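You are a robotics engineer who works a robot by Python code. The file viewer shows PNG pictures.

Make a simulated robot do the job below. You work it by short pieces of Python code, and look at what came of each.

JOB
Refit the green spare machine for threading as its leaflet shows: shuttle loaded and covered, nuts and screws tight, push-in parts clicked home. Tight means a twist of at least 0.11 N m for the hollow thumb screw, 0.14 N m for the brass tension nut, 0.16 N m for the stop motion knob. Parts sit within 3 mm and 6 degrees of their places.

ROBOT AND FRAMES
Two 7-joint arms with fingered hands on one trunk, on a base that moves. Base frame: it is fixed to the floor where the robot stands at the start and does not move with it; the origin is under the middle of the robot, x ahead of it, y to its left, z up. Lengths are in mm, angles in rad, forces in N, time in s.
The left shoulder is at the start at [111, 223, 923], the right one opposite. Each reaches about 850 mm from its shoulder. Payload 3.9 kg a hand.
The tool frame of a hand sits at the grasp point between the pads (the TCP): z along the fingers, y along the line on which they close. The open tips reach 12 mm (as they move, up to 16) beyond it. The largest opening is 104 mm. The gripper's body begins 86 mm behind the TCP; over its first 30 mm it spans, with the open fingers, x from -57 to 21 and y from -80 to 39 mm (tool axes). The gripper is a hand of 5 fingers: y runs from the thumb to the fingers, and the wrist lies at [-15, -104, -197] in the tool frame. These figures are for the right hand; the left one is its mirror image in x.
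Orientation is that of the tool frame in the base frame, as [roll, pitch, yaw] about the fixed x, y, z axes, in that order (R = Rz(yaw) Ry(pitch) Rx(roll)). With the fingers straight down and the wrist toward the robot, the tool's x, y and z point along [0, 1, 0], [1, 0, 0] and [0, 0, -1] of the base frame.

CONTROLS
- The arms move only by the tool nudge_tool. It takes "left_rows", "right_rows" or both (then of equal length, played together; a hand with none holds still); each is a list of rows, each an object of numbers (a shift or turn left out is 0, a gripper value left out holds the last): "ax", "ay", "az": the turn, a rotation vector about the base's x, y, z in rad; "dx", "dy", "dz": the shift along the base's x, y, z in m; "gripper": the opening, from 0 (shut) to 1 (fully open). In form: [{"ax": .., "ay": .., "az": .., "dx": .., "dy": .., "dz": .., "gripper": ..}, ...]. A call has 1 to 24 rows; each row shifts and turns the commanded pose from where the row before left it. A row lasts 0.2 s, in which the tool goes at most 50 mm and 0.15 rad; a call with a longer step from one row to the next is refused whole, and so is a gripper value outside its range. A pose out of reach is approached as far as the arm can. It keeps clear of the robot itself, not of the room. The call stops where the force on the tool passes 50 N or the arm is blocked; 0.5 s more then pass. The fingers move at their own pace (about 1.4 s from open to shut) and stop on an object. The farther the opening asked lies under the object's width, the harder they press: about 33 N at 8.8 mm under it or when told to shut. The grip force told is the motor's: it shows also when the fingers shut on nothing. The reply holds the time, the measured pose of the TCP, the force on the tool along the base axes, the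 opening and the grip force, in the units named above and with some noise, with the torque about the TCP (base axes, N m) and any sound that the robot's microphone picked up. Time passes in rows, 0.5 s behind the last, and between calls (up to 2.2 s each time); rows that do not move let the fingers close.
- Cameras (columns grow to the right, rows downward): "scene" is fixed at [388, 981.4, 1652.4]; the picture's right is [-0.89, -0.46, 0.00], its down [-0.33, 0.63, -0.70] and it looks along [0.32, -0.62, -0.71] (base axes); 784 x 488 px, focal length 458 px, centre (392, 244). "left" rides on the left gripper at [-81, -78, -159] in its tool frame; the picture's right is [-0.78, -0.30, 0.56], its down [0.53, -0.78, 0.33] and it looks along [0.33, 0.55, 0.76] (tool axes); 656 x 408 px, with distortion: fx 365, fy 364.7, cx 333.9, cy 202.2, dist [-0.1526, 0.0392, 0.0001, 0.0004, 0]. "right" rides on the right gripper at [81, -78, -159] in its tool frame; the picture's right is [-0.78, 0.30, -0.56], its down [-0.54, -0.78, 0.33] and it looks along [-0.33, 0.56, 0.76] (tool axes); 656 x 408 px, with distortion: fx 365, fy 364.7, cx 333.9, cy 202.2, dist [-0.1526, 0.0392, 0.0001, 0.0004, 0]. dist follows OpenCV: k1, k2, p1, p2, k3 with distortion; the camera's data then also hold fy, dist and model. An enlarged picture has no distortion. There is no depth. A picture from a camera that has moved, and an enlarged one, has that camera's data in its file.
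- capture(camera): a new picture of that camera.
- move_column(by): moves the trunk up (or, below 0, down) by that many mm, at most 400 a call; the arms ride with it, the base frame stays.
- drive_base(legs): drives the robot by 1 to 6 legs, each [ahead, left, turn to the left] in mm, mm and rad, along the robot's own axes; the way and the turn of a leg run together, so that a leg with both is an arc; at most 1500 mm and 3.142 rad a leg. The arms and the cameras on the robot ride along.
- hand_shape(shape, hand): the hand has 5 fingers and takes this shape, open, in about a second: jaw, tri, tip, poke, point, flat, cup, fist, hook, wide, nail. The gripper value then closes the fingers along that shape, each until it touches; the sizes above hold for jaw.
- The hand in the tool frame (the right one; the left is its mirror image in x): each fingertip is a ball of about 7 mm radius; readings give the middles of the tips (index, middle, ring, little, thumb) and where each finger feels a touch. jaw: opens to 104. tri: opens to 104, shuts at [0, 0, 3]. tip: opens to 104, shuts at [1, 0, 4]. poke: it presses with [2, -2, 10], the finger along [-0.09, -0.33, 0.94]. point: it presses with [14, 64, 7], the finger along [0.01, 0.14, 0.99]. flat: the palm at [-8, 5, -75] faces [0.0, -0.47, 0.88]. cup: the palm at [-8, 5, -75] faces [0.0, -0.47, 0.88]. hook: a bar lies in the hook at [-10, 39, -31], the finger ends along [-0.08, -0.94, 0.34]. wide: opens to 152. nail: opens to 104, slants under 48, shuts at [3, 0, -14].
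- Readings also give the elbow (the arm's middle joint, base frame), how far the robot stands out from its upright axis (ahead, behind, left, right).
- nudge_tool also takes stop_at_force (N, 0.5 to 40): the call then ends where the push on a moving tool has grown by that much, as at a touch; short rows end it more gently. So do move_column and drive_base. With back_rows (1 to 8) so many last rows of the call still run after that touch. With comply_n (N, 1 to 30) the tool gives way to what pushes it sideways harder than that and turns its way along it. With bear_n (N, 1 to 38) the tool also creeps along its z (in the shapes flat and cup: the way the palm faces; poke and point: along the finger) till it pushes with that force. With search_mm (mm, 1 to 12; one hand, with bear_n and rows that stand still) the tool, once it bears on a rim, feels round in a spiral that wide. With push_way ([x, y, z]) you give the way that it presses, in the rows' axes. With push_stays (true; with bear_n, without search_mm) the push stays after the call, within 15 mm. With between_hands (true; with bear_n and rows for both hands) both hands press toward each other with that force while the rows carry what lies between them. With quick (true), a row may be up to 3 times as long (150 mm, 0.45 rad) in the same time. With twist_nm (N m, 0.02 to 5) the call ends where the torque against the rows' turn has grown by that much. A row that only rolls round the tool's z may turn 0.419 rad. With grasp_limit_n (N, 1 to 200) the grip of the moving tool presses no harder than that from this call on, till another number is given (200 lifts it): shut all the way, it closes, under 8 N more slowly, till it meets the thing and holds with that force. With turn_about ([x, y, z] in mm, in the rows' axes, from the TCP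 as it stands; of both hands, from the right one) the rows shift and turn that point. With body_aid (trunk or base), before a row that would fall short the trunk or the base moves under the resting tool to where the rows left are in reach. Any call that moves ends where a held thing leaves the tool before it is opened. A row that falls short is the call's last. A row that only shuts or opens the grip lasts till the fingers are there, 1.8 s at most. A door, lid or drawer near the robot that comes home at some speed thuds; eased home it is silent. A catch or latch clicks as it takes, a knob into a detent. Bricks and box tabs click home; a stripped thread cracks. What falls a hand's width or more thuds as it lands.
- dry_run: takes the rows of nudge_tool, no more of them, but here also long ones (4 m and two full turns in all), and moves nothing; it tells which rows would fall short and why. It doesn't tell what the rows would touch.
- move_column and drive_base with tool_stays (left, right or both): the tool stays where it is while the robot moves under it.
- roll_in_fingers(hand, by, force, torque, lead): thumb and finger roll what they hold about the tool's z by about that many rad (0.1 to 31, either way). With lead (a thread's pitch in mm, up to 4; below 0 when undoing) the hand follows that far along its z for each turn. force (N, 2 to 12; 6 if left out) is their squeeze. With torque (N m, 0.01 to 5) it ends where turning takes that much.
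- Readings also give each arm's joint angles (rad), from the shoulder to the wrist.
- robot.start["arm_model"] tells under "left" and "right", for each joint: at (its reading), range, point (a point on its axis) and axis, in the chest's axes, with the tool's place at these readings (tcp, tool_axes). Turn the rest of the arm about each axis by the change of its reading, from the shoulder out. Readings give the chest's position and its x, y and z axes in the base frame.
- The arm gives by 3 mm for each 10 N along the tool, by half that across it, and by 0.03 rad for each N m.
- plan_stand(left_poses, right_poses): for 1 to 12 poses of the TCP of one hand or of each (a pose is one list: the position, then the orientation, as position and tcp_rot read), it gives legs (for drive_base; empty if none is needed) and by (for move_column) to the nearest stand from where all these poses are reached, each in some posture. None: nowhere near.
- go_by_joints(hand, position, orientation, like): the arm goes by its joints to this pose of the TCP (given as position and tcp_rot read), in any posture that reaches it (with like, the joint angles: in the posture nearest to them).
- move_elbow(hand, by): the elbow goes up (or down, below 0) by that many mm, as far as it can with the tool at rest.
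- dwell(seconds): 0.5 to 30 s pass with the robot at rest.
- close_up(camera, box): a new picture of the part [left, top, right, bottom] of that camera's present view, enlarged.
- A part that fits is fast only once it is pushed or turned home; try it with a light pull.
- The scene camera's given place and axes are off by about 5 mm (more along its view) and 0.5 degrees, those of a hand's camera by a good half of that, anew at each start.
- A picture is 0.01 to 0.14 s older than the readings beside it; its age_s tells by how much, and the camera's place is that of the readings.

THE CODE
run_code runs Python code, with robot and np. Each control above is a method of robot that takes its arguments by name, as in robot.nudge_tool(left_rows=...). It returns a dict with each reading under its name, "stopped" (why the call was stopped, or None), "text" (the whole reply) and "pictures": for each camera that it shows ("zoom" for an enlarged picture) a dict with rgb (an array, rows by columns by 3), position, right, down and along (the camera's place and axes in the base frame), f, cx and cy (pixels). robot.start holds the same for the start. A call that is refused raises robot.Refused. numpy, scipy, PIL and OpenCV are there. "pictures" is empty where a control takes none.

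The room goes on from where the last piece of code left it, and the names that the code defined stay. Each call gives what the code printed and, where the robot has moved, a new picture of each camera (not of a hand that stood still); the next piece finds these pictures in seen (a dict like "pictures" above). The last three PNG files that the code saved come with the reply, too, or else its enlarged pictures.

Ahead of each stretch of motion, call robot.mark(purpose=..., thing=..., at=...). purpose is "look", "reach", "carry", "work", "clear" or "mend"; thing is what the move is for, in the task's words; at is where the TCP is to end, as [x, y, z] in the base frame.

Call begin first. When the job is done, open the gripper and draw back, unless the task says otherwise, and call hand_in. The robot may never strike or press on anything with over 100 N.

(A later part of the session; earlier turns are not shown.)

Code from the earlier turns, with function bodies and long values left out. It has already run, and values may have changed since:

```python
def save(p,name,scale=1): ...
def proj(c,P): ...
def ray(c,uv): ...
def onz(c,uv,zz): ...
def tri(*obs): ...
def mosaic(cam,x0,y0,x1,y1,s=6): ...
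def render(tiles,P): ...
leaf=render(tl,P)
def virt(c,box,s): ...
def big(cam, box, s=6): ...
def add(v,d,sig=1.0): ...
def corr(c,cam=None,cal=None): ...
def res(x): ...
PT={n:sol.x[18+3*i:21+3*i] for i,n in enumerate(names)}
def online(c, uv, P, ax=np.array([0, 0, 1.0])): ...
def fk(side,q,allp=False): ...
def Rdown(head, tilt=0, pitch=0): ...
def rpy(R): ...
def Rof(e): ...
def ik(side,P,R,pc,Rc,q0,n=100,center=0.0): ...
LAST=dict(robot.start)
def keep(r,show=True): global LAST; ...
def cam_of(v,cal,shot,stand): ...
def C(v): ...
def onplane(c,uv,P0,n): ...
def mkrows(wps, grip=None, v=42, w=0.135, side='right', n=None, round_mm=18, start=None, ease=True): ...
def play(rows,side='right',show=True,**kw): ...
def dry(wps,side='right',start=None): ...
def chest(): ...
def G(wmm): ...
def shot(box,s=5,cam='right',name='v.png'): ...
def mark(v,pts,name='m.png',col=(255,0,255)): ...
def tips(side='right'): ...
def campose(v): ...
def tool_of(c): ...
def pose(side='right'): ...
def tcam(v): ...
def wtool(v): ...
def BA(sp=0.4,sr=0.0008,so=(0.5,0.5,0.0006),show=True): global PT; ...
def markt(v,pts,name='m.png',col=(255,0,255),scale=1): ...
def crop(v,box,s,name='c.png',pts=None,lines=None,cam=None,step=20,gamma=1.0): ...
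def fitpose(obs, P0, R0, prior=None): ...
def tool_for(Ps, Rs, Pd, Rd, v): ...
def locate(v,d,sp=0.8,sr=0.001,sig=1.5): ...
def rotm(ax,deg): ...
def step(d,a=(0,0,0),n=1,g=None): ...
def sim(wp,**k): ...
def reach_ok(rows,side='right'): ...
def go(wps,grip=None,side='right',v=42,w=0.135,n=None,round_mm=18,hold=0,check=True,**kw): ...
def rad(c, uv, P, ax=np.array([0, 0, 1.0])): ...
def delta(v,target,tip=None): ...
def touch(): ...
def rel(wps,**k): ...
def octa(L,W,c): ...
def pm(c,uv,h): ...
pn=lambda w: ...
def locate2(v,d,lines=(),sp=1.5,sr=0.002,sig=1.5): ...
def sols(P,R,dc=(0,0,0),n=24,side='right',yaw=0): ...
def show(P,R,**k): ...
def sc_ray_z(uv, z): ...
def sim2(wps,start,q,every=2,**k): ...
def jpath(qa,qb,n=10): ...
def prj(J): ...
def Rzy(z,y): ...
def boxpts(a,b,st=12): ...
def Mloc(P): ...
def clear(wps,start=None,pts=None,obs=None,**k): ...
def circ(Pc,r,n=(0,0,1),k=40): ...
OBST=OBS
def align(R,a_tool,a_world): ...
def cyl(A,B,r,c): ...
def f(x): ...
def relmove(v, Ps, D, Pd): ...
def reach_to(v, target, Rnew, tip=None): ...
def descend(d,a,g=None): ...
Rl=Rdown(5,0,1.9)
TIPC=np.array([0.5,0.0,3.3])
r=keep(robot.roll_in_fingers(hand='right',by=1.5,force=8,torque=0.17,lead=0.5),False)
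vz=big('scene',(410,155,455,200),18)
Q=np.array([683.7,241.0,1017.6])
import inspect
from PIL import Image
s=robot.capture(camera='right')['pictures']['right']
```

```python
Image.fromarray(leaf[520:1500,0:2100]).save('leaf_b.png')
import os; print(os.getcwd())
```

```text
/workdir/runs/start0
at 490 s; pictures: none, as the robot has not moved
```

View /workdir/runs/start0/leaf_b.png

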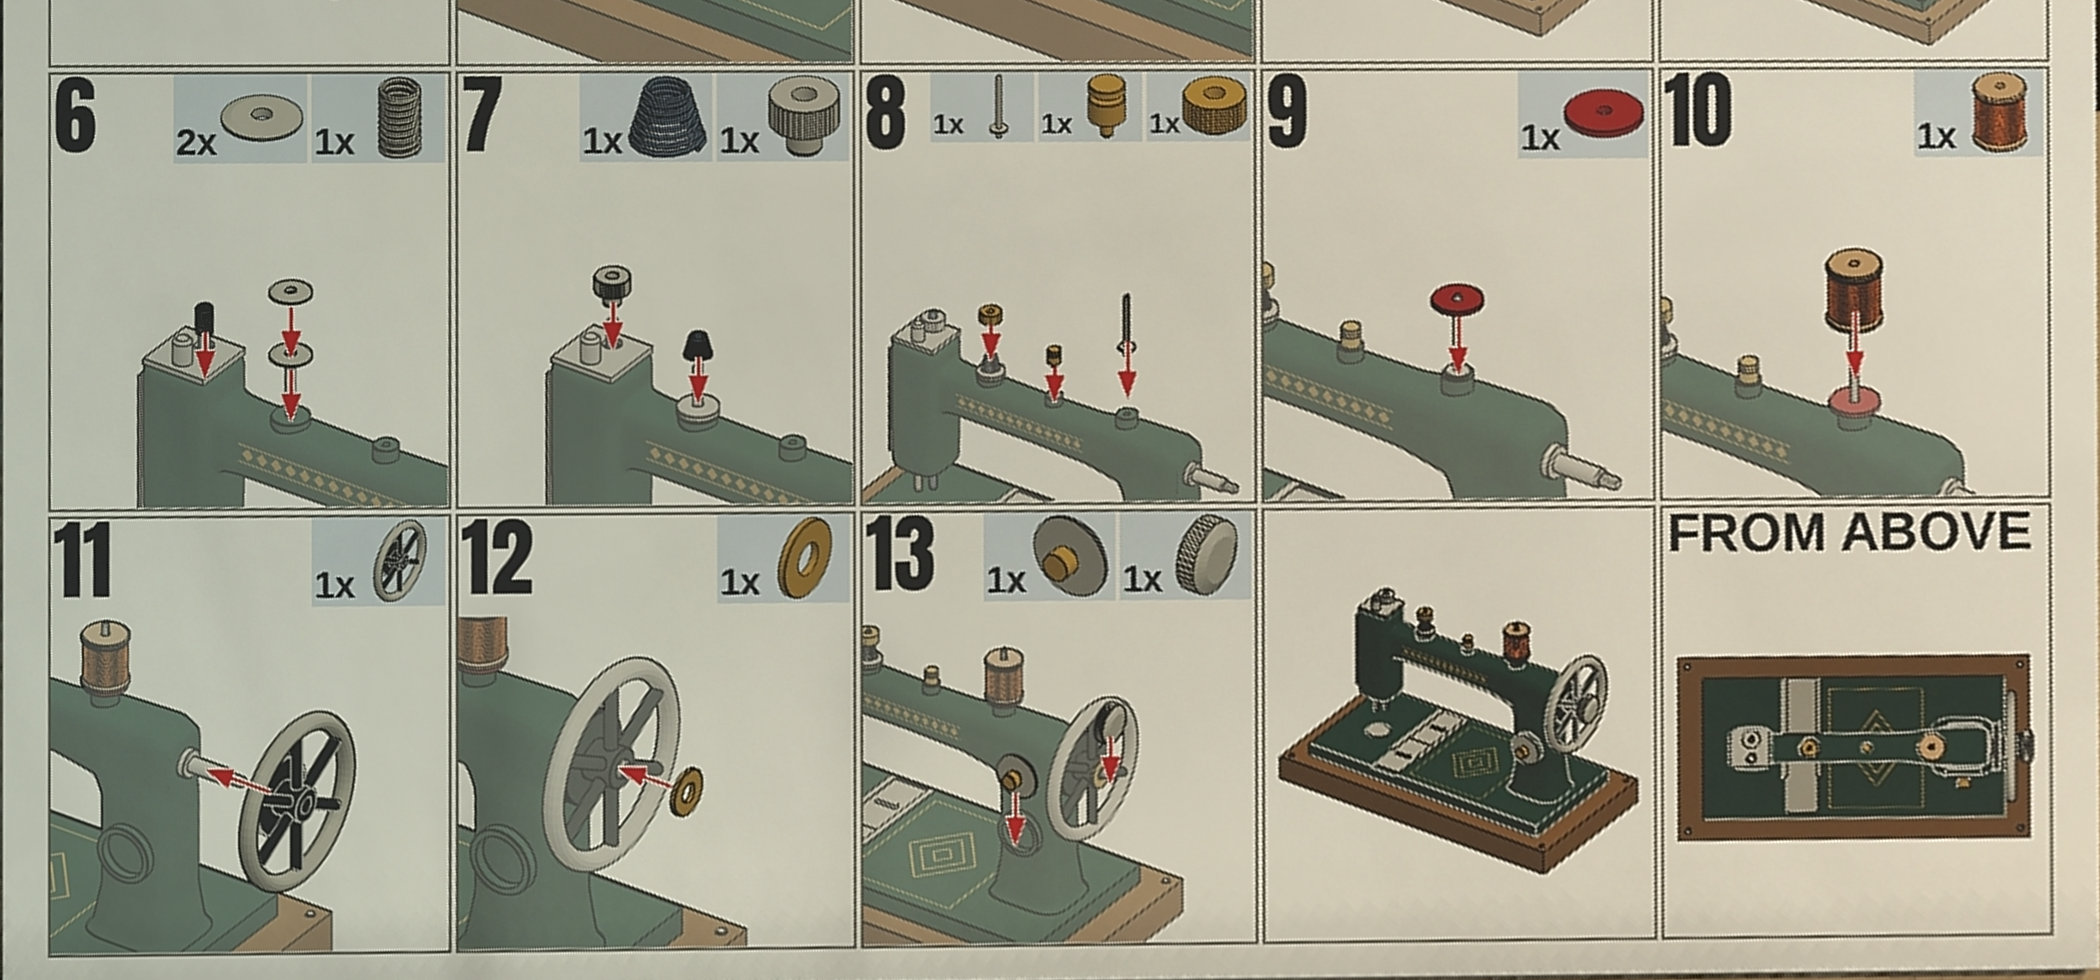

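```python
vs=big('scene',(295,300,355,372),14); save(vs,'vs8.png')
vr=shot((315,100,400,190),10,name='vr8.png')
Image.fromarray(leaf[590:1030,860:1660]).resize((1600,880),Image.BICUBIC).save('leaf8.png')
```

```text
at 490 s; pictures: vs8.png, vr8.png, leaf8.png
```

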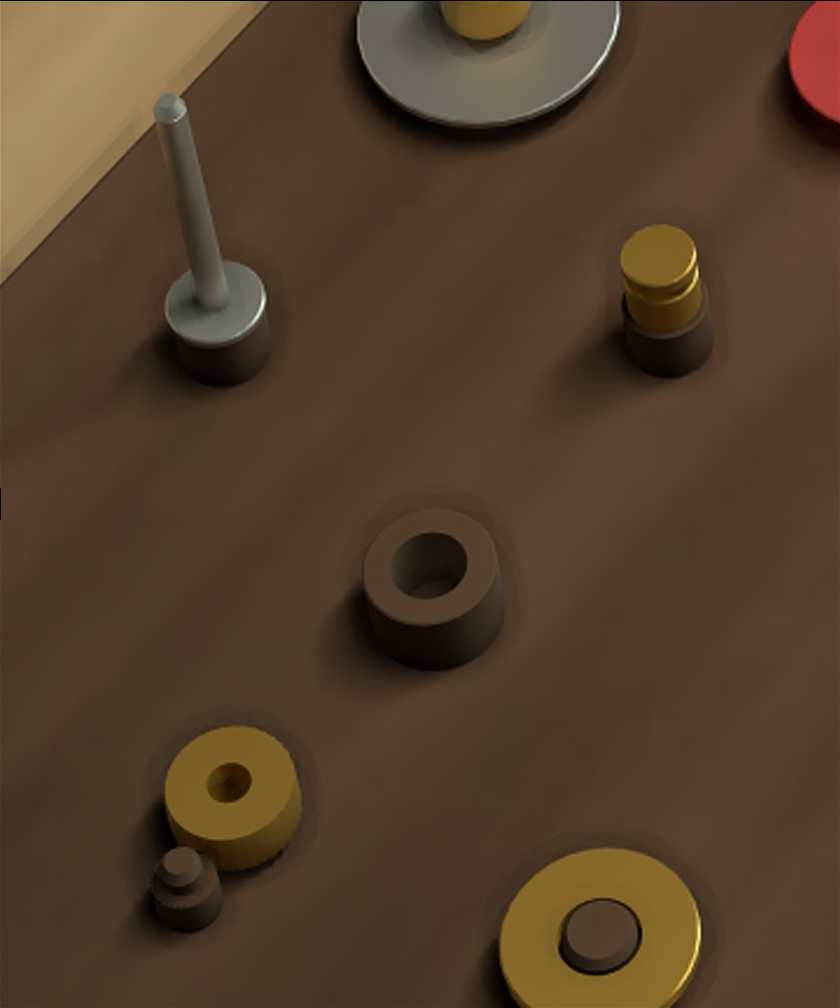

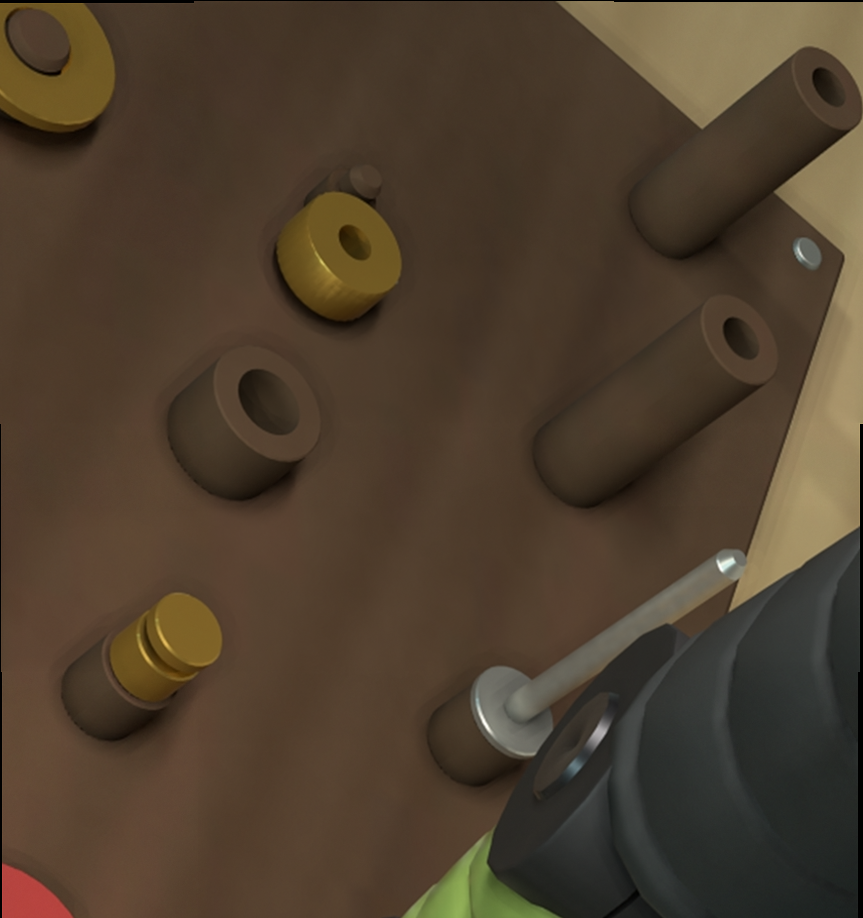

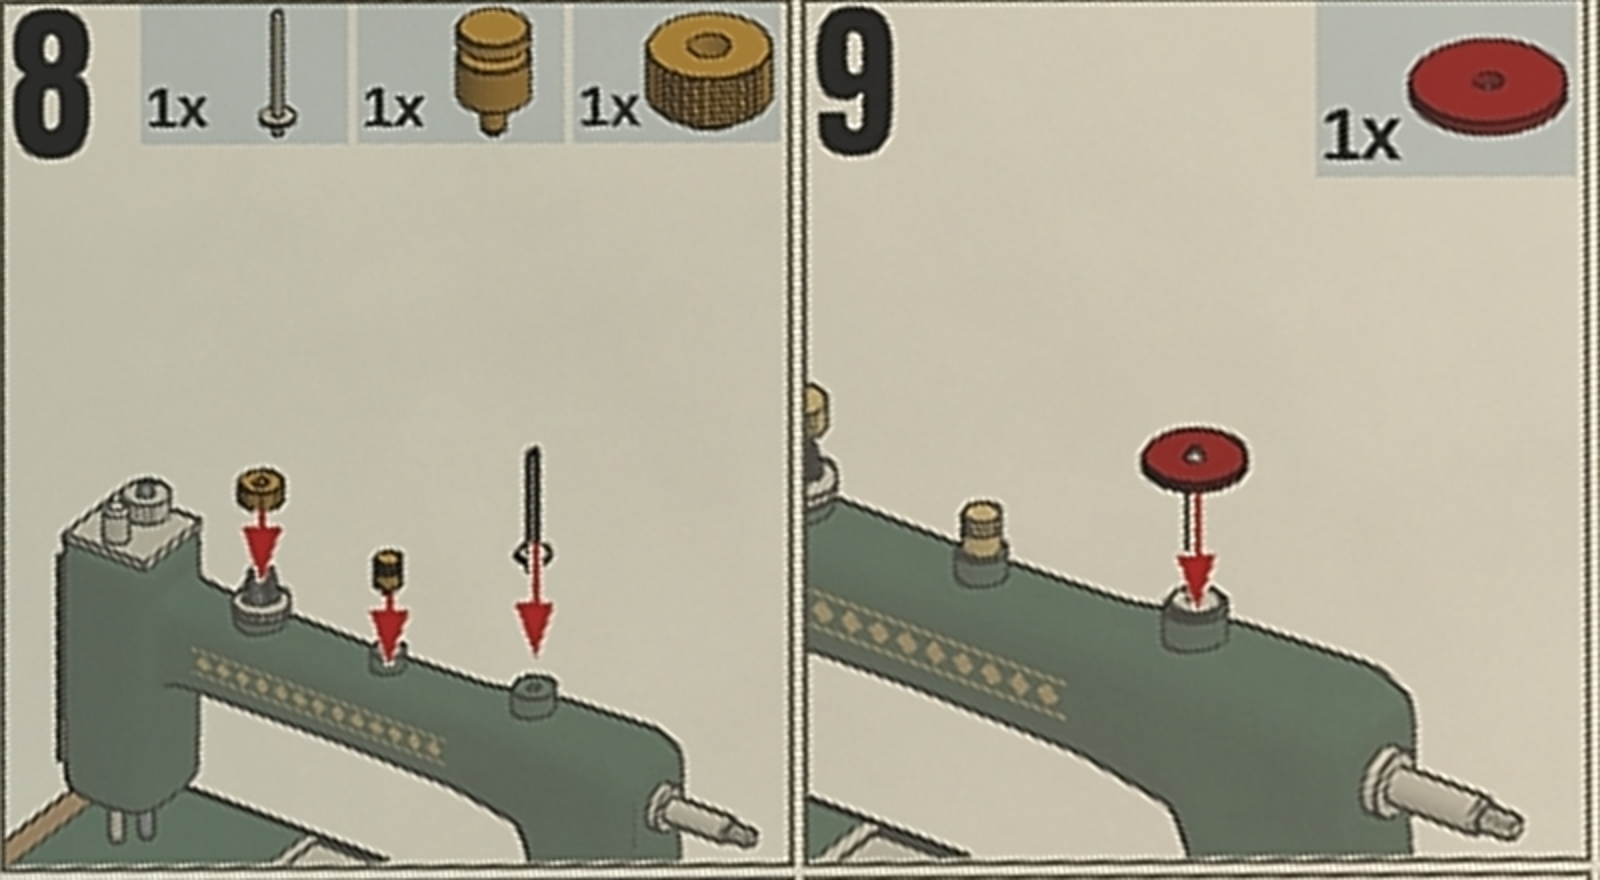

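```python
locate2(vr,{'h1':(741,339),'h2':(828,87),'tbl':(807,253),'peg':(366,181),'nut':(354,242),'guide':(187,631),'wash':(40,38)},sp=2,sr=0.004)
cs,cr=C(vs),C(vr)
for k,a,b in [('pintop',(169,103),(731,562)),('flange',(215,303),(513,711)),('guide',(658,256),(187,631)),('nut',(229,782),(354,242)),('peg',(181,863),(366,181))]:
    print(k,tri((cs,a),(cr,b)))
F=tri((cs,(215,303)),(cr,(513,711)))[0]
print('flange dia',np.linalg.norm(F-cs['position'])/cs['f']*100, cs['f'], 'rod',np.linalg.norm(F-cs['position'])/cs['f']*31)
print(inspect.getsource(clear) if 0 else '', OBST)
print(LAST['right_fingertips'], LAST['right_joint angles'])
```

```text
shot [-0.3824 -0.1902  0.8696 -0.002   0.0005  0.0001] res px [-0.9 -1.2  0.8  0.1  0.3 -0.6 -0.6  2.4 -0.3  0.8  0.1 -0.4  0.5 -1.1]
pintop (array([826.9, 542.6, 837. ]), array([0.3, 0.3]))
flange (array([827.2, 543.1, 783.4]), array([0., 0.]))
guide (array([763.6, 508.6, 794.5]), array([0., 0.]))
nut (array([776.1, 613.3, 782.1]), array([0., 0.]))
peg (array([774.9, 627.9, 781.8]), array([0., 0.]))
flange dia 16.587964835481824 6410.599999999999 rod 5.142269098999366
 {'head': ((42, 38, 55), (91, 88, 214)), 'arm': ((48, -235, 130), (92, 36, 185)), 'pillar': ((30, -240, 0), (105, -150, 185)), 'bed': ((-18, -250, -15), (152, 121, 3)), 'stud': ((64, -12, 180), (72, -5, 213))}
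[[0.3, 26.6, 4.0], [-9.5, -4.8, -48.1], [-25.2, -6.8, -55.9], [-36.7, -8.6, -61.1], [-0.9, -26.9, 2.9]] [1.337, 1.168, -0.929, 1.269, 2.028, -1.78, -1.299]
at 490 s; pictures: none, as the robot has not moved
```

```python
PT['guide']=np.array([763.6,508.6,794.5]); PT['pin']=np.array([826.9,542.7,837.]); PT['nut']=np.array([776.1,613.3,782.1])
P,R=pose(); print(P.round(1))
wps=[(P+[0,0,26],Rdown(74)),((705,320,1045),Rdown(50)),((755,470,915),Rdown(15,0,1.5)),((763.6,508.6,823),Rl)]
print(clear(wps)); print(dry(wps))
sim2(wps,(P,R),np.array(LAST['right_joint angles']))
```

```text
[ 683.4  241.3 1021.3]
clearance {'head': (18.4, array([ 683.,  241., 1024.]), array([ -3., -10., -18.])), 'stud': (23.8, array([ 683.,  241., 1024.]), array([ 15., -55., -20.]))}
None
every row is in reach
right fingertips at the last pose, as now bent (base frame): [[792.0, 511.0, 818.0], [760.0, 499.0, 869.0], [758.0, 483.0, 877.0], [758.0, 471.0, 883.0], [738.0, 505.0, 817.0]]
None
[ 683.  241. 1027.] [ 1.35  1.18 -0.93  1.3   2.02 -1.76 -1.24] 0.0 [ 402.  140. 1126.]
[ 687.  254. 1046.] [ 1.36  1.24 -0.92  1.44  1.99 -1.62 -0.97] 0.0 [ 385.  132. 1132.]
[ 700.  303. 1045.] [ 1.35  1.25 -0.94  1.64  1.87 -1.41 -0.58] 0.0 [ 382.  131. 1132.]
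[ 718.  358. 1012.] [ 1.32  1.21 -1.01  1.82  1.62 -1.21 -0.14] 0.0 [ 393.  137. 1123.]
[738. 418. 960.] [ 1.27  1.08 -1.12  1.93  1.24 -1.13  0.36] 0.0 [ 427.  156. 1102.]
[755. 473. 904.] [ 1.21  0.9  -1.22  1.93  0.87 -1.19  0.8 ] 0.0 [ 468.  193. 1070.]
[762. 502. 838.] [ 1.1   0.77 -1.28  1.86  0.62 -1.2   1.02] 0.0 [ 484.  224. 1032.]
at 490 s; pictures: scene
```

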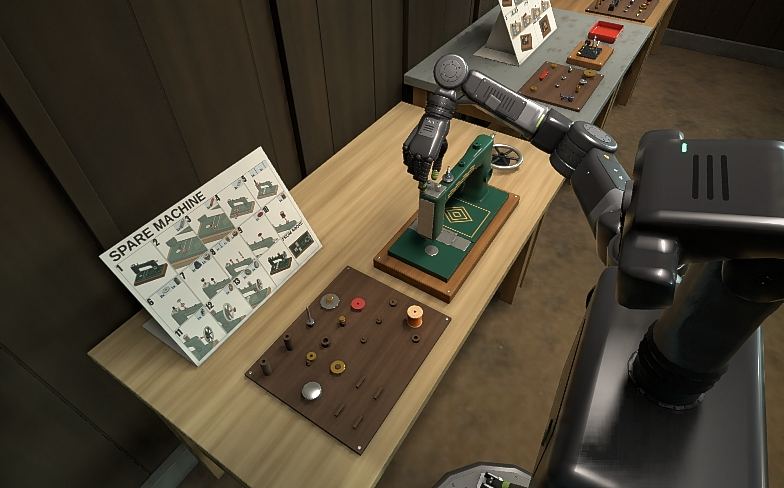

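```python
P,R=pose()
robot.mark(purpose='clear',thing='hollow thumb screw',at=(P+[0,0,26]).round().tolist())
go([(P+[0,0,26],Rdown(77))])
robot.mark(purpose='reach',thing='brass guide post',at=[764,509,786])
go([((705,320,1045),Rdown(50)),((755,470,915),Rdown(15,0,1.5)),((763.6,508.6,823),Rl)],grip=[(0.3,G(26))])
v=shot((130,60,470,408),3); mark(v,{k:PT[k] for k in ['guide','pin','nut','felt','cover','wash','peg','h1']})
```

```text
t 490.9 P [684.2, 240.5, 1045.5] rot [-3.141, -0.001, 2.916] F [0.2, -0.5, -0.2] T [0.02, 0.0, 0.01] w 39.1 g 0.0 | stop: None | ["right joints allow a turn about the tool's z of: [4.014, -1.745]"]
  err [-0.5  0.6 -1.3] [-0.001  0.001  0.001] q [1.365, 1.216, -0.904, 1.354, 2.002, -1.712, -1.107] elb [394.5, 135.6, 1131.7]
t 494.1 P [764.9, 509.3, 821.4] rot [3.108, 0.007, 1.653] F [0.0, -0.2, 0.3] T [0.02, -0.01, 0.01] w 24.6 g 0.0 | stop: None | ["right joints allow a turn about the tool's z of: [2.269, -3.491]"]
  err [ 0.2  0.1 -1.6] [-0.004 -0.    -0.004] q [1.044, 0.73, -1.257, 1.838, 0.559, -1.216, 1.047] elb [487.2, 234.1, 1017.1]
guide [585.7 685.7]; pin [690.8 268.5]; nut [136.4 332.4]; felt [757.2 868.4]; cover [791.  567.6]; peg [ 60.4 286.7]; h1 [367.2  65.9];
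at 494 s; pictures: scene, right, v.png, m.png
```

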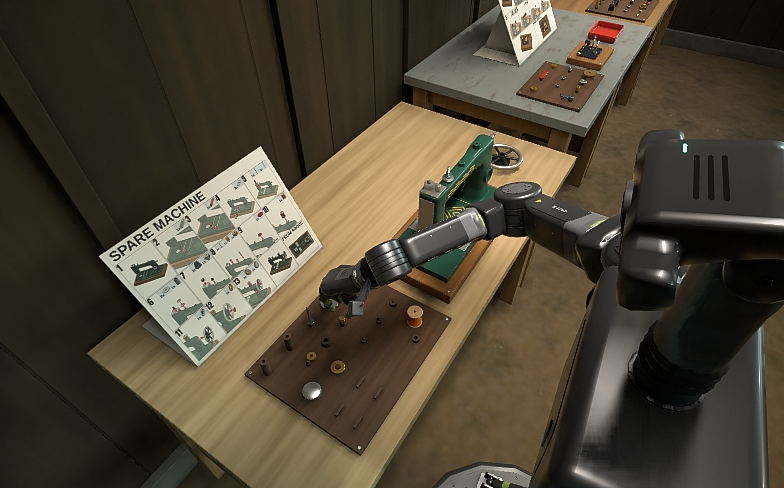

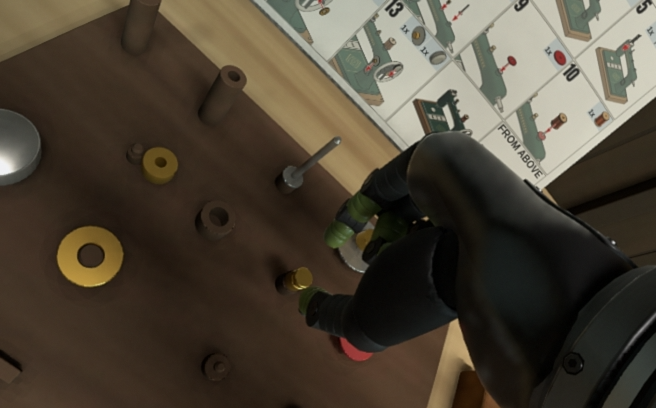

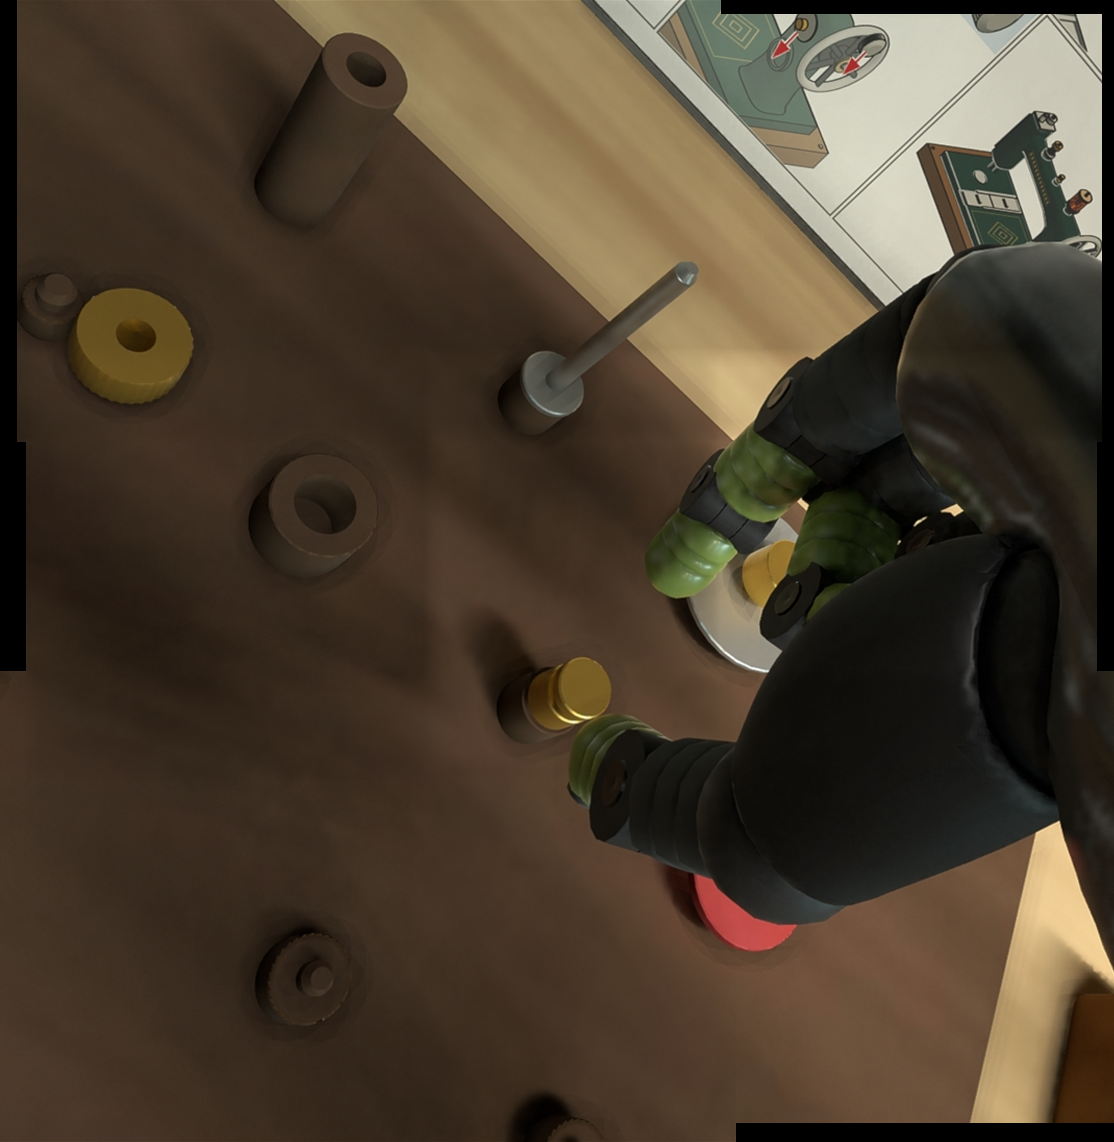

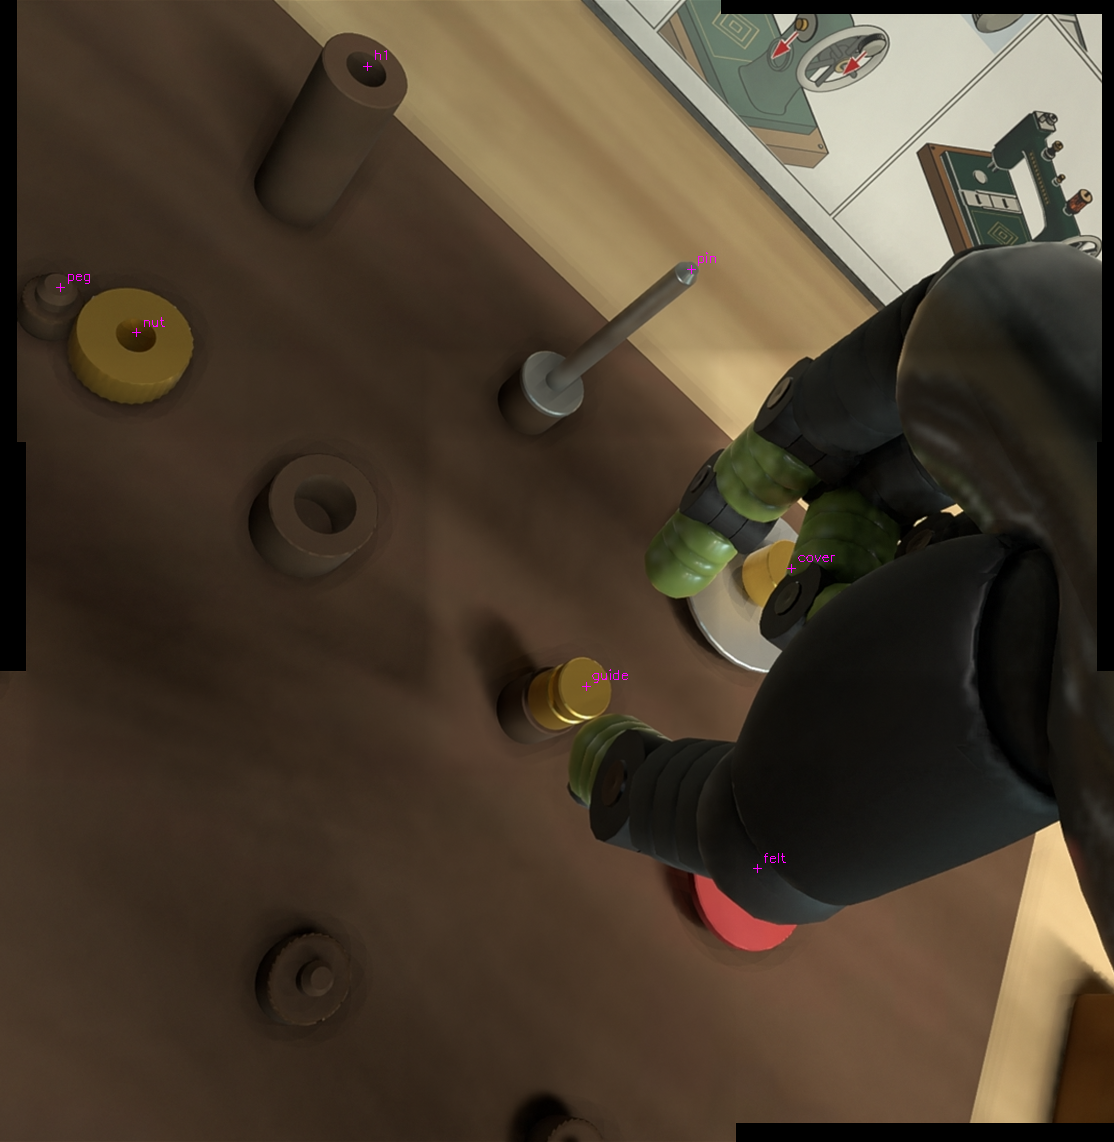

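```python
locate2(v,{'guide':(584.5,687),'pin':(687.5,271),'nut':(135.5,335),'peg':(58,289),'h1':(366,69),'d2':(317,978)},sp=2,sr=0.003)
print(tri((C(v),(584.5,687)),(C(vs),(658,256))), tri((C(v),(687.5,271)),(C(vs),(169,103))), tri((C(v),(553,383.5)),(C(vs),(215,303))), tri((C(v),(135.5,335)),(C(vs),(229,782))))
vG=v
d,a=reach_to(v,PT['guide']-[0,0,7.2],Rl,TIPC); print(d.round(1),a.round(3))
```

```text
shot [ 0.4248 -0.2803 -0.4332  0.0004  0.0002  0.0002] res px [-1.   0.2  0.8 -0.1 -0.6 -0.2  1.   0.2 -0.7 -0.3  0.3  0.1]
(array([763.9, 508.3, 794. ]), array([0.1, 0.1])) (array([827.3, 542.5, 836.6]), array([0.2, 0.2])) (array([827.8, 542.4, 782.3]), array([0.1, 0.1])) (array([776.3, 613.2, 781.9]), array([0., 0.]))
[ -0.6  -0.4 -31.5] [0.004 0.001 0.004]
at 494 s; pictures: none, as the robot has not moved
```

```python
PT['guide']=np.array([763.8,508.4,794.2])
d,a=reach_to(v,PT['guide']-[0,0,7.0],Rl,TIPC); print(d.round(1))
play(descend(d,a)+[{}]+[{'gripper':0}]+[{}]*2,grasp_limit_n=6); touch()
v=shot((200,130,420,400),4); mark(v,{k:PT[k] for k in ['guide','pin','nut']})
```

```text
[ -0.4  -0.6 -31.6]
t 496.9 P [765.8, 507.4, 790.9] rot [3.11, 0.0, 1.663] F [-0.1, 0.8, 0.7] T [0.0, 0.0, -0.01] w 3.8 g 6.0 | stop: None | ["right joints allow a turn about the tool's z of: [2.443, -3.316]"]
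   tips [[0.7, 8.0, 4.8], [0.4, -12.9, 3.2]] touch [[0.6, 3.9, 4.3], None, None, None, [0.1, -8.1, 2.3]]
guide [569.1 561.4];
at 497 s; pictures: scene, right, v.png, m.png
```

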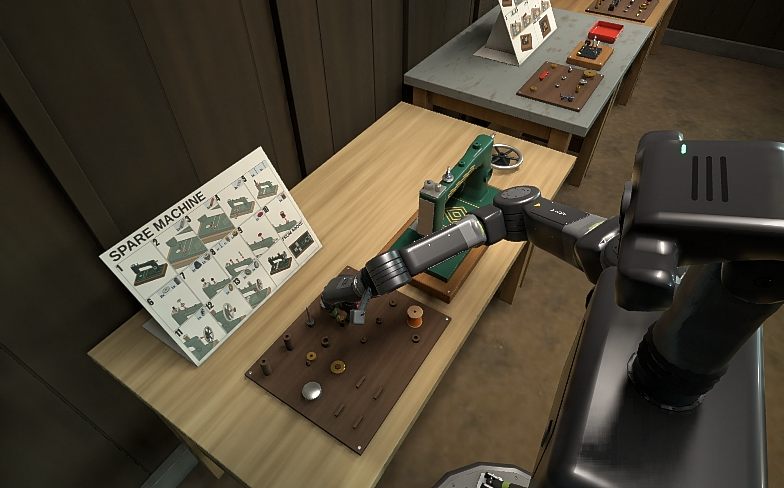

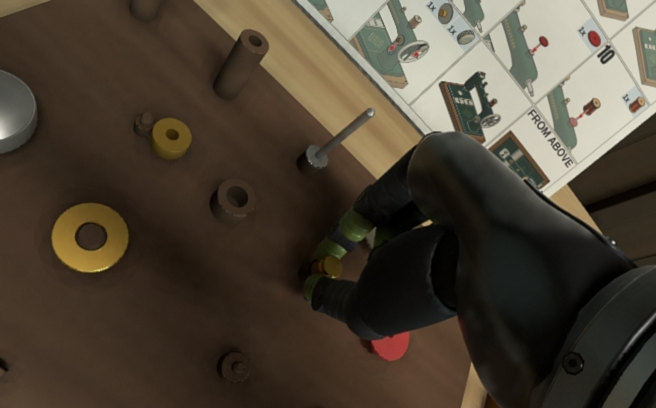

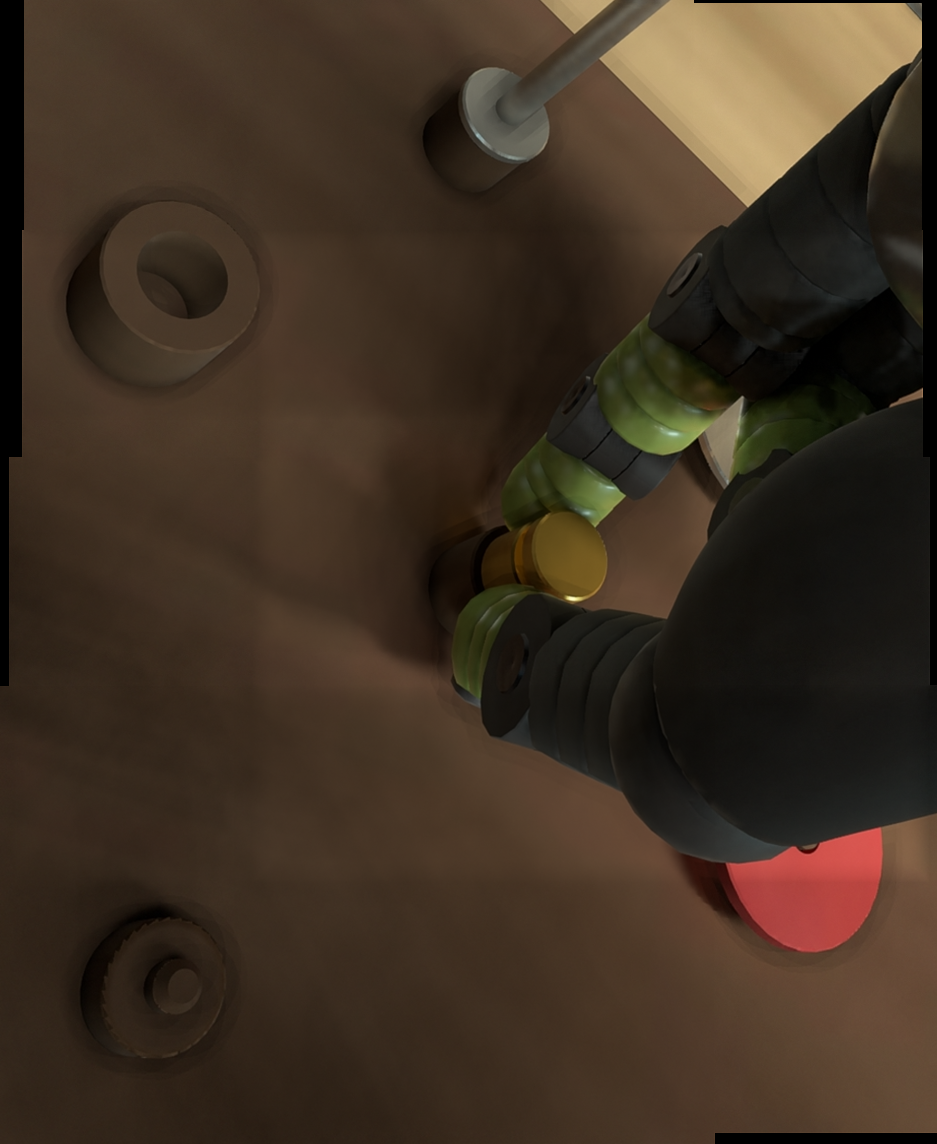

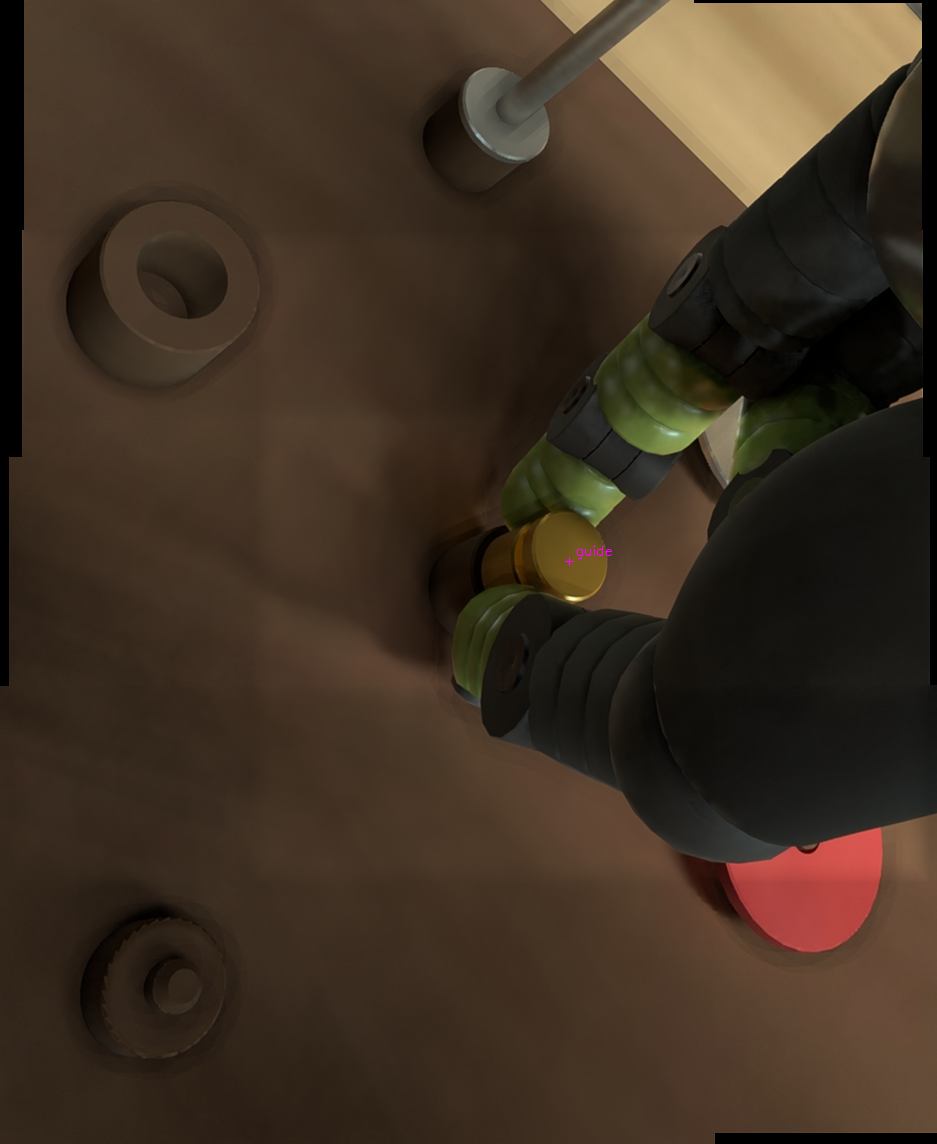

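```python
vG2=v
P,R=pose()
robot.mark(purpose='carry',thing='brass guide post',at=[660,102,1000])
wps=[(P+[0,0,30],None),((735,440,930),None),((695,330,1056),None),((672,175,1060),None),((662.5,106,1040),None),((661.5,101.3,1015.5),Rl)]
clear(wps)
go(wps,round_mm=14); touch()
v=shot((200,130,420,400),4); mark(v,{k:PT[k] for k in ['b1','b2','stud','df','dl','dr','gfl','gbl','gfr','gbr']})
vs1=big('scene',(440,140,480,180),18); save(vs1,'vs.png')
```

```text
clearance {'arm': (39.2, array([ 661.,  101., 1016.]), array([-18., -10., -18.]))}
t 501.2 P [661.5, 100.2, 1015.6] rot [3.103, 0.004, 1.656] F [0.4, -0.2, -0.6] T [-0.05, -0.02, 0.02] w 3.5 g 5.8 | stop: None | ["right joints allow a turn about the tool's z of: [1.745, -1.571]"]
  err [-1.2 -0.9  0.4] [-0.    -0.002 -0.002] q [1.196, 1.677, -1.014, 1.614, 1.717, -1.023, -0.157] elb [252.9, 111.6, 1169.9]
   tips [[2.3, 9.1, 4.7], [0.8, -13.4, 3.1]] touch [[2.0, 3.7, 5.3], None, None, None, [1.5, -7.1, 4.4]]
b1 [450.3 593.2]; b2 [855.7 903.1]; stud [149.8 176.8]; dr [220.4 866.6]; gbl [ 98.1 409.2]; gbr [422.7 676.1];
at 501 s; pictures: scene, right, v.png, m.png, vs.png
```

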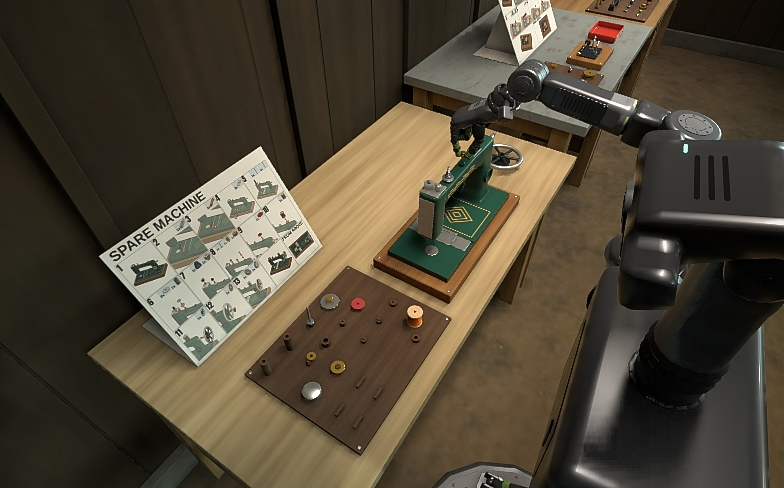

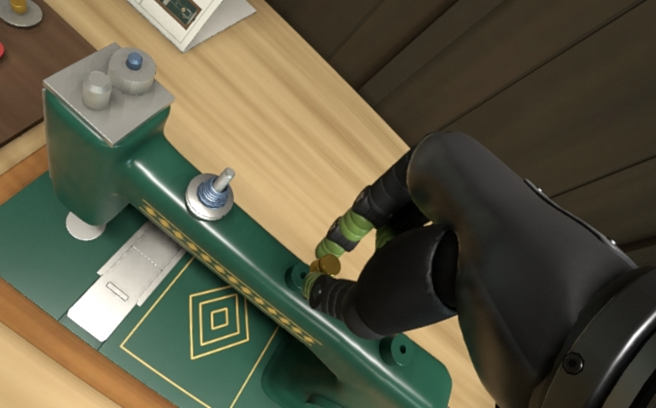

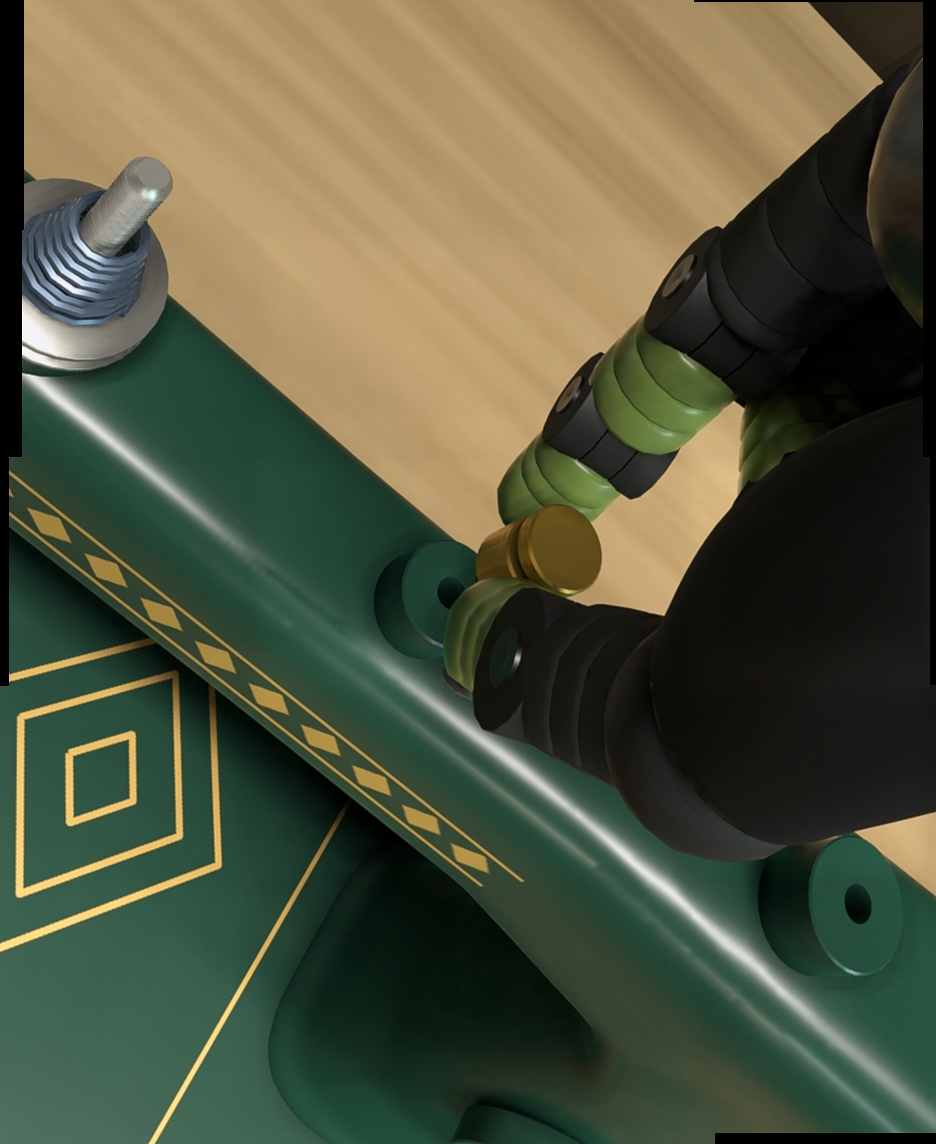

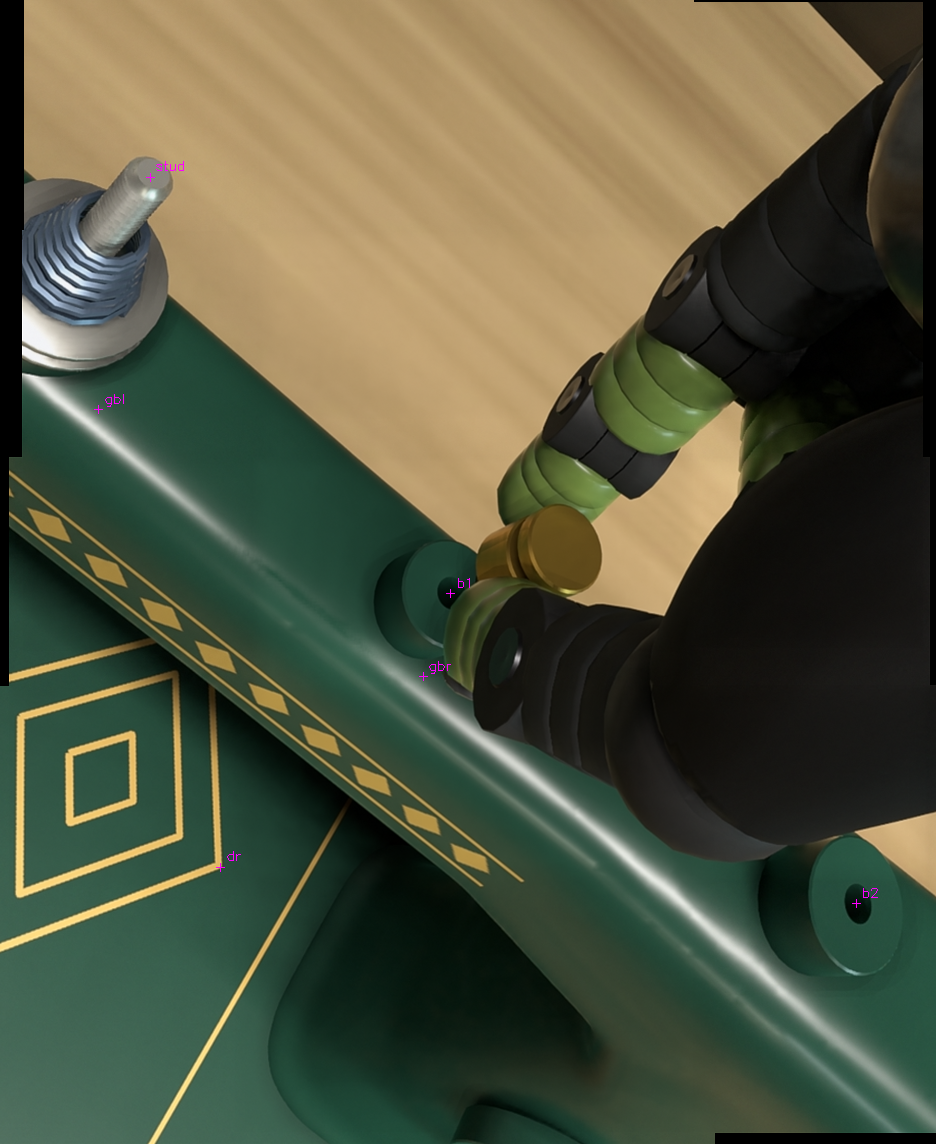

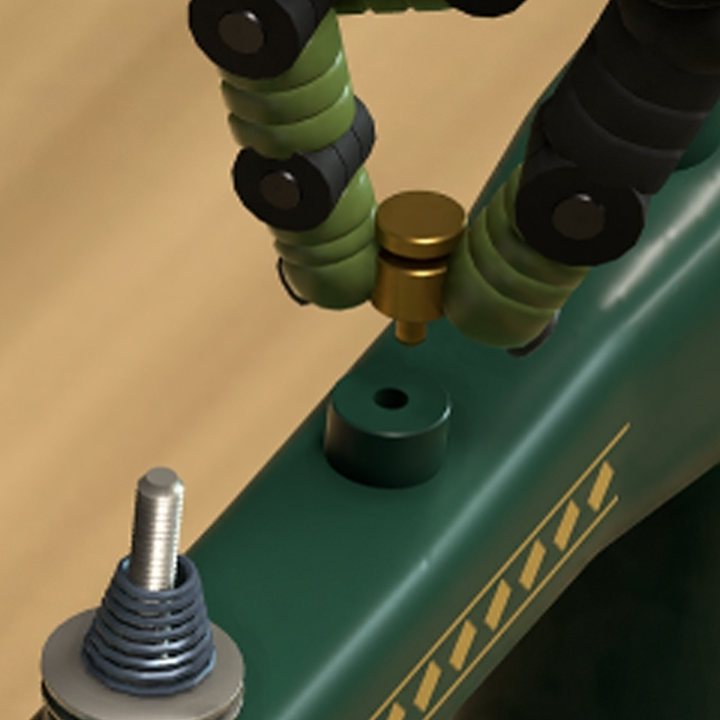

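```python
locate2(v,{'stud':(151.5,176.5),'b1':(451.5,592.5),'b2':(858,903.5),'dr':(220,865)},sp=2,sr=0.003)
cs=C(vs1); cr=C(v)
print('b1',tri((cr,(451.5,592.5)),(cs,(391,398))),'stud',tri((cr,(151.5,176.5)),(cs,(160,476))), proj(cs,PT['b1']),proj(cs,PT['stud']))
T,res=tri((cr,(565.5,546)),(cs,(421,212))); print(T,res)
def guide_lines(T,u):
    L=[circ(T,5.5,u),circ(T-3*u,5.5,u),circ(T-5.5*u,5.5,u),circ(T-13*u,5.5,u),circ(T-19.5*u,2,u)]
    return L
u=np.array([0,0,1.])
crop(vs1,(330,170,510,430),4,'c1.png',lines=guide_lines(T,u)+[circ(PT['b1'],2.3,u),circ(PT['b1'],8,u)])
crop(v,(380,480,620,660),4,'c2.png',lines=guide_lines(T,u)+[circ(PT['b1'],2.3,u),circ(PT['b1'],8,u)],gamma=0.7)
```

```text
shot [-0.4046 -0.2224  0.3647 -0.0014  0.0006 -0.0007] res px [-0.1 -0.5  0.3  0.6 -0.7 -0.3  0.6  0.6]
b1 (array([659.7, 101.9, 990.6]), array([0., 0.])) stud (array([ 666.3,  171.3, 1021.3]), array([0.2, 0.2])) [389.8583858  398.79186767] [160.62223714 480.18493182]
[ 658.6  102.7 1021.2] [0.2 0.2]
at 501 s; pictures: c1.png, c2.png
```

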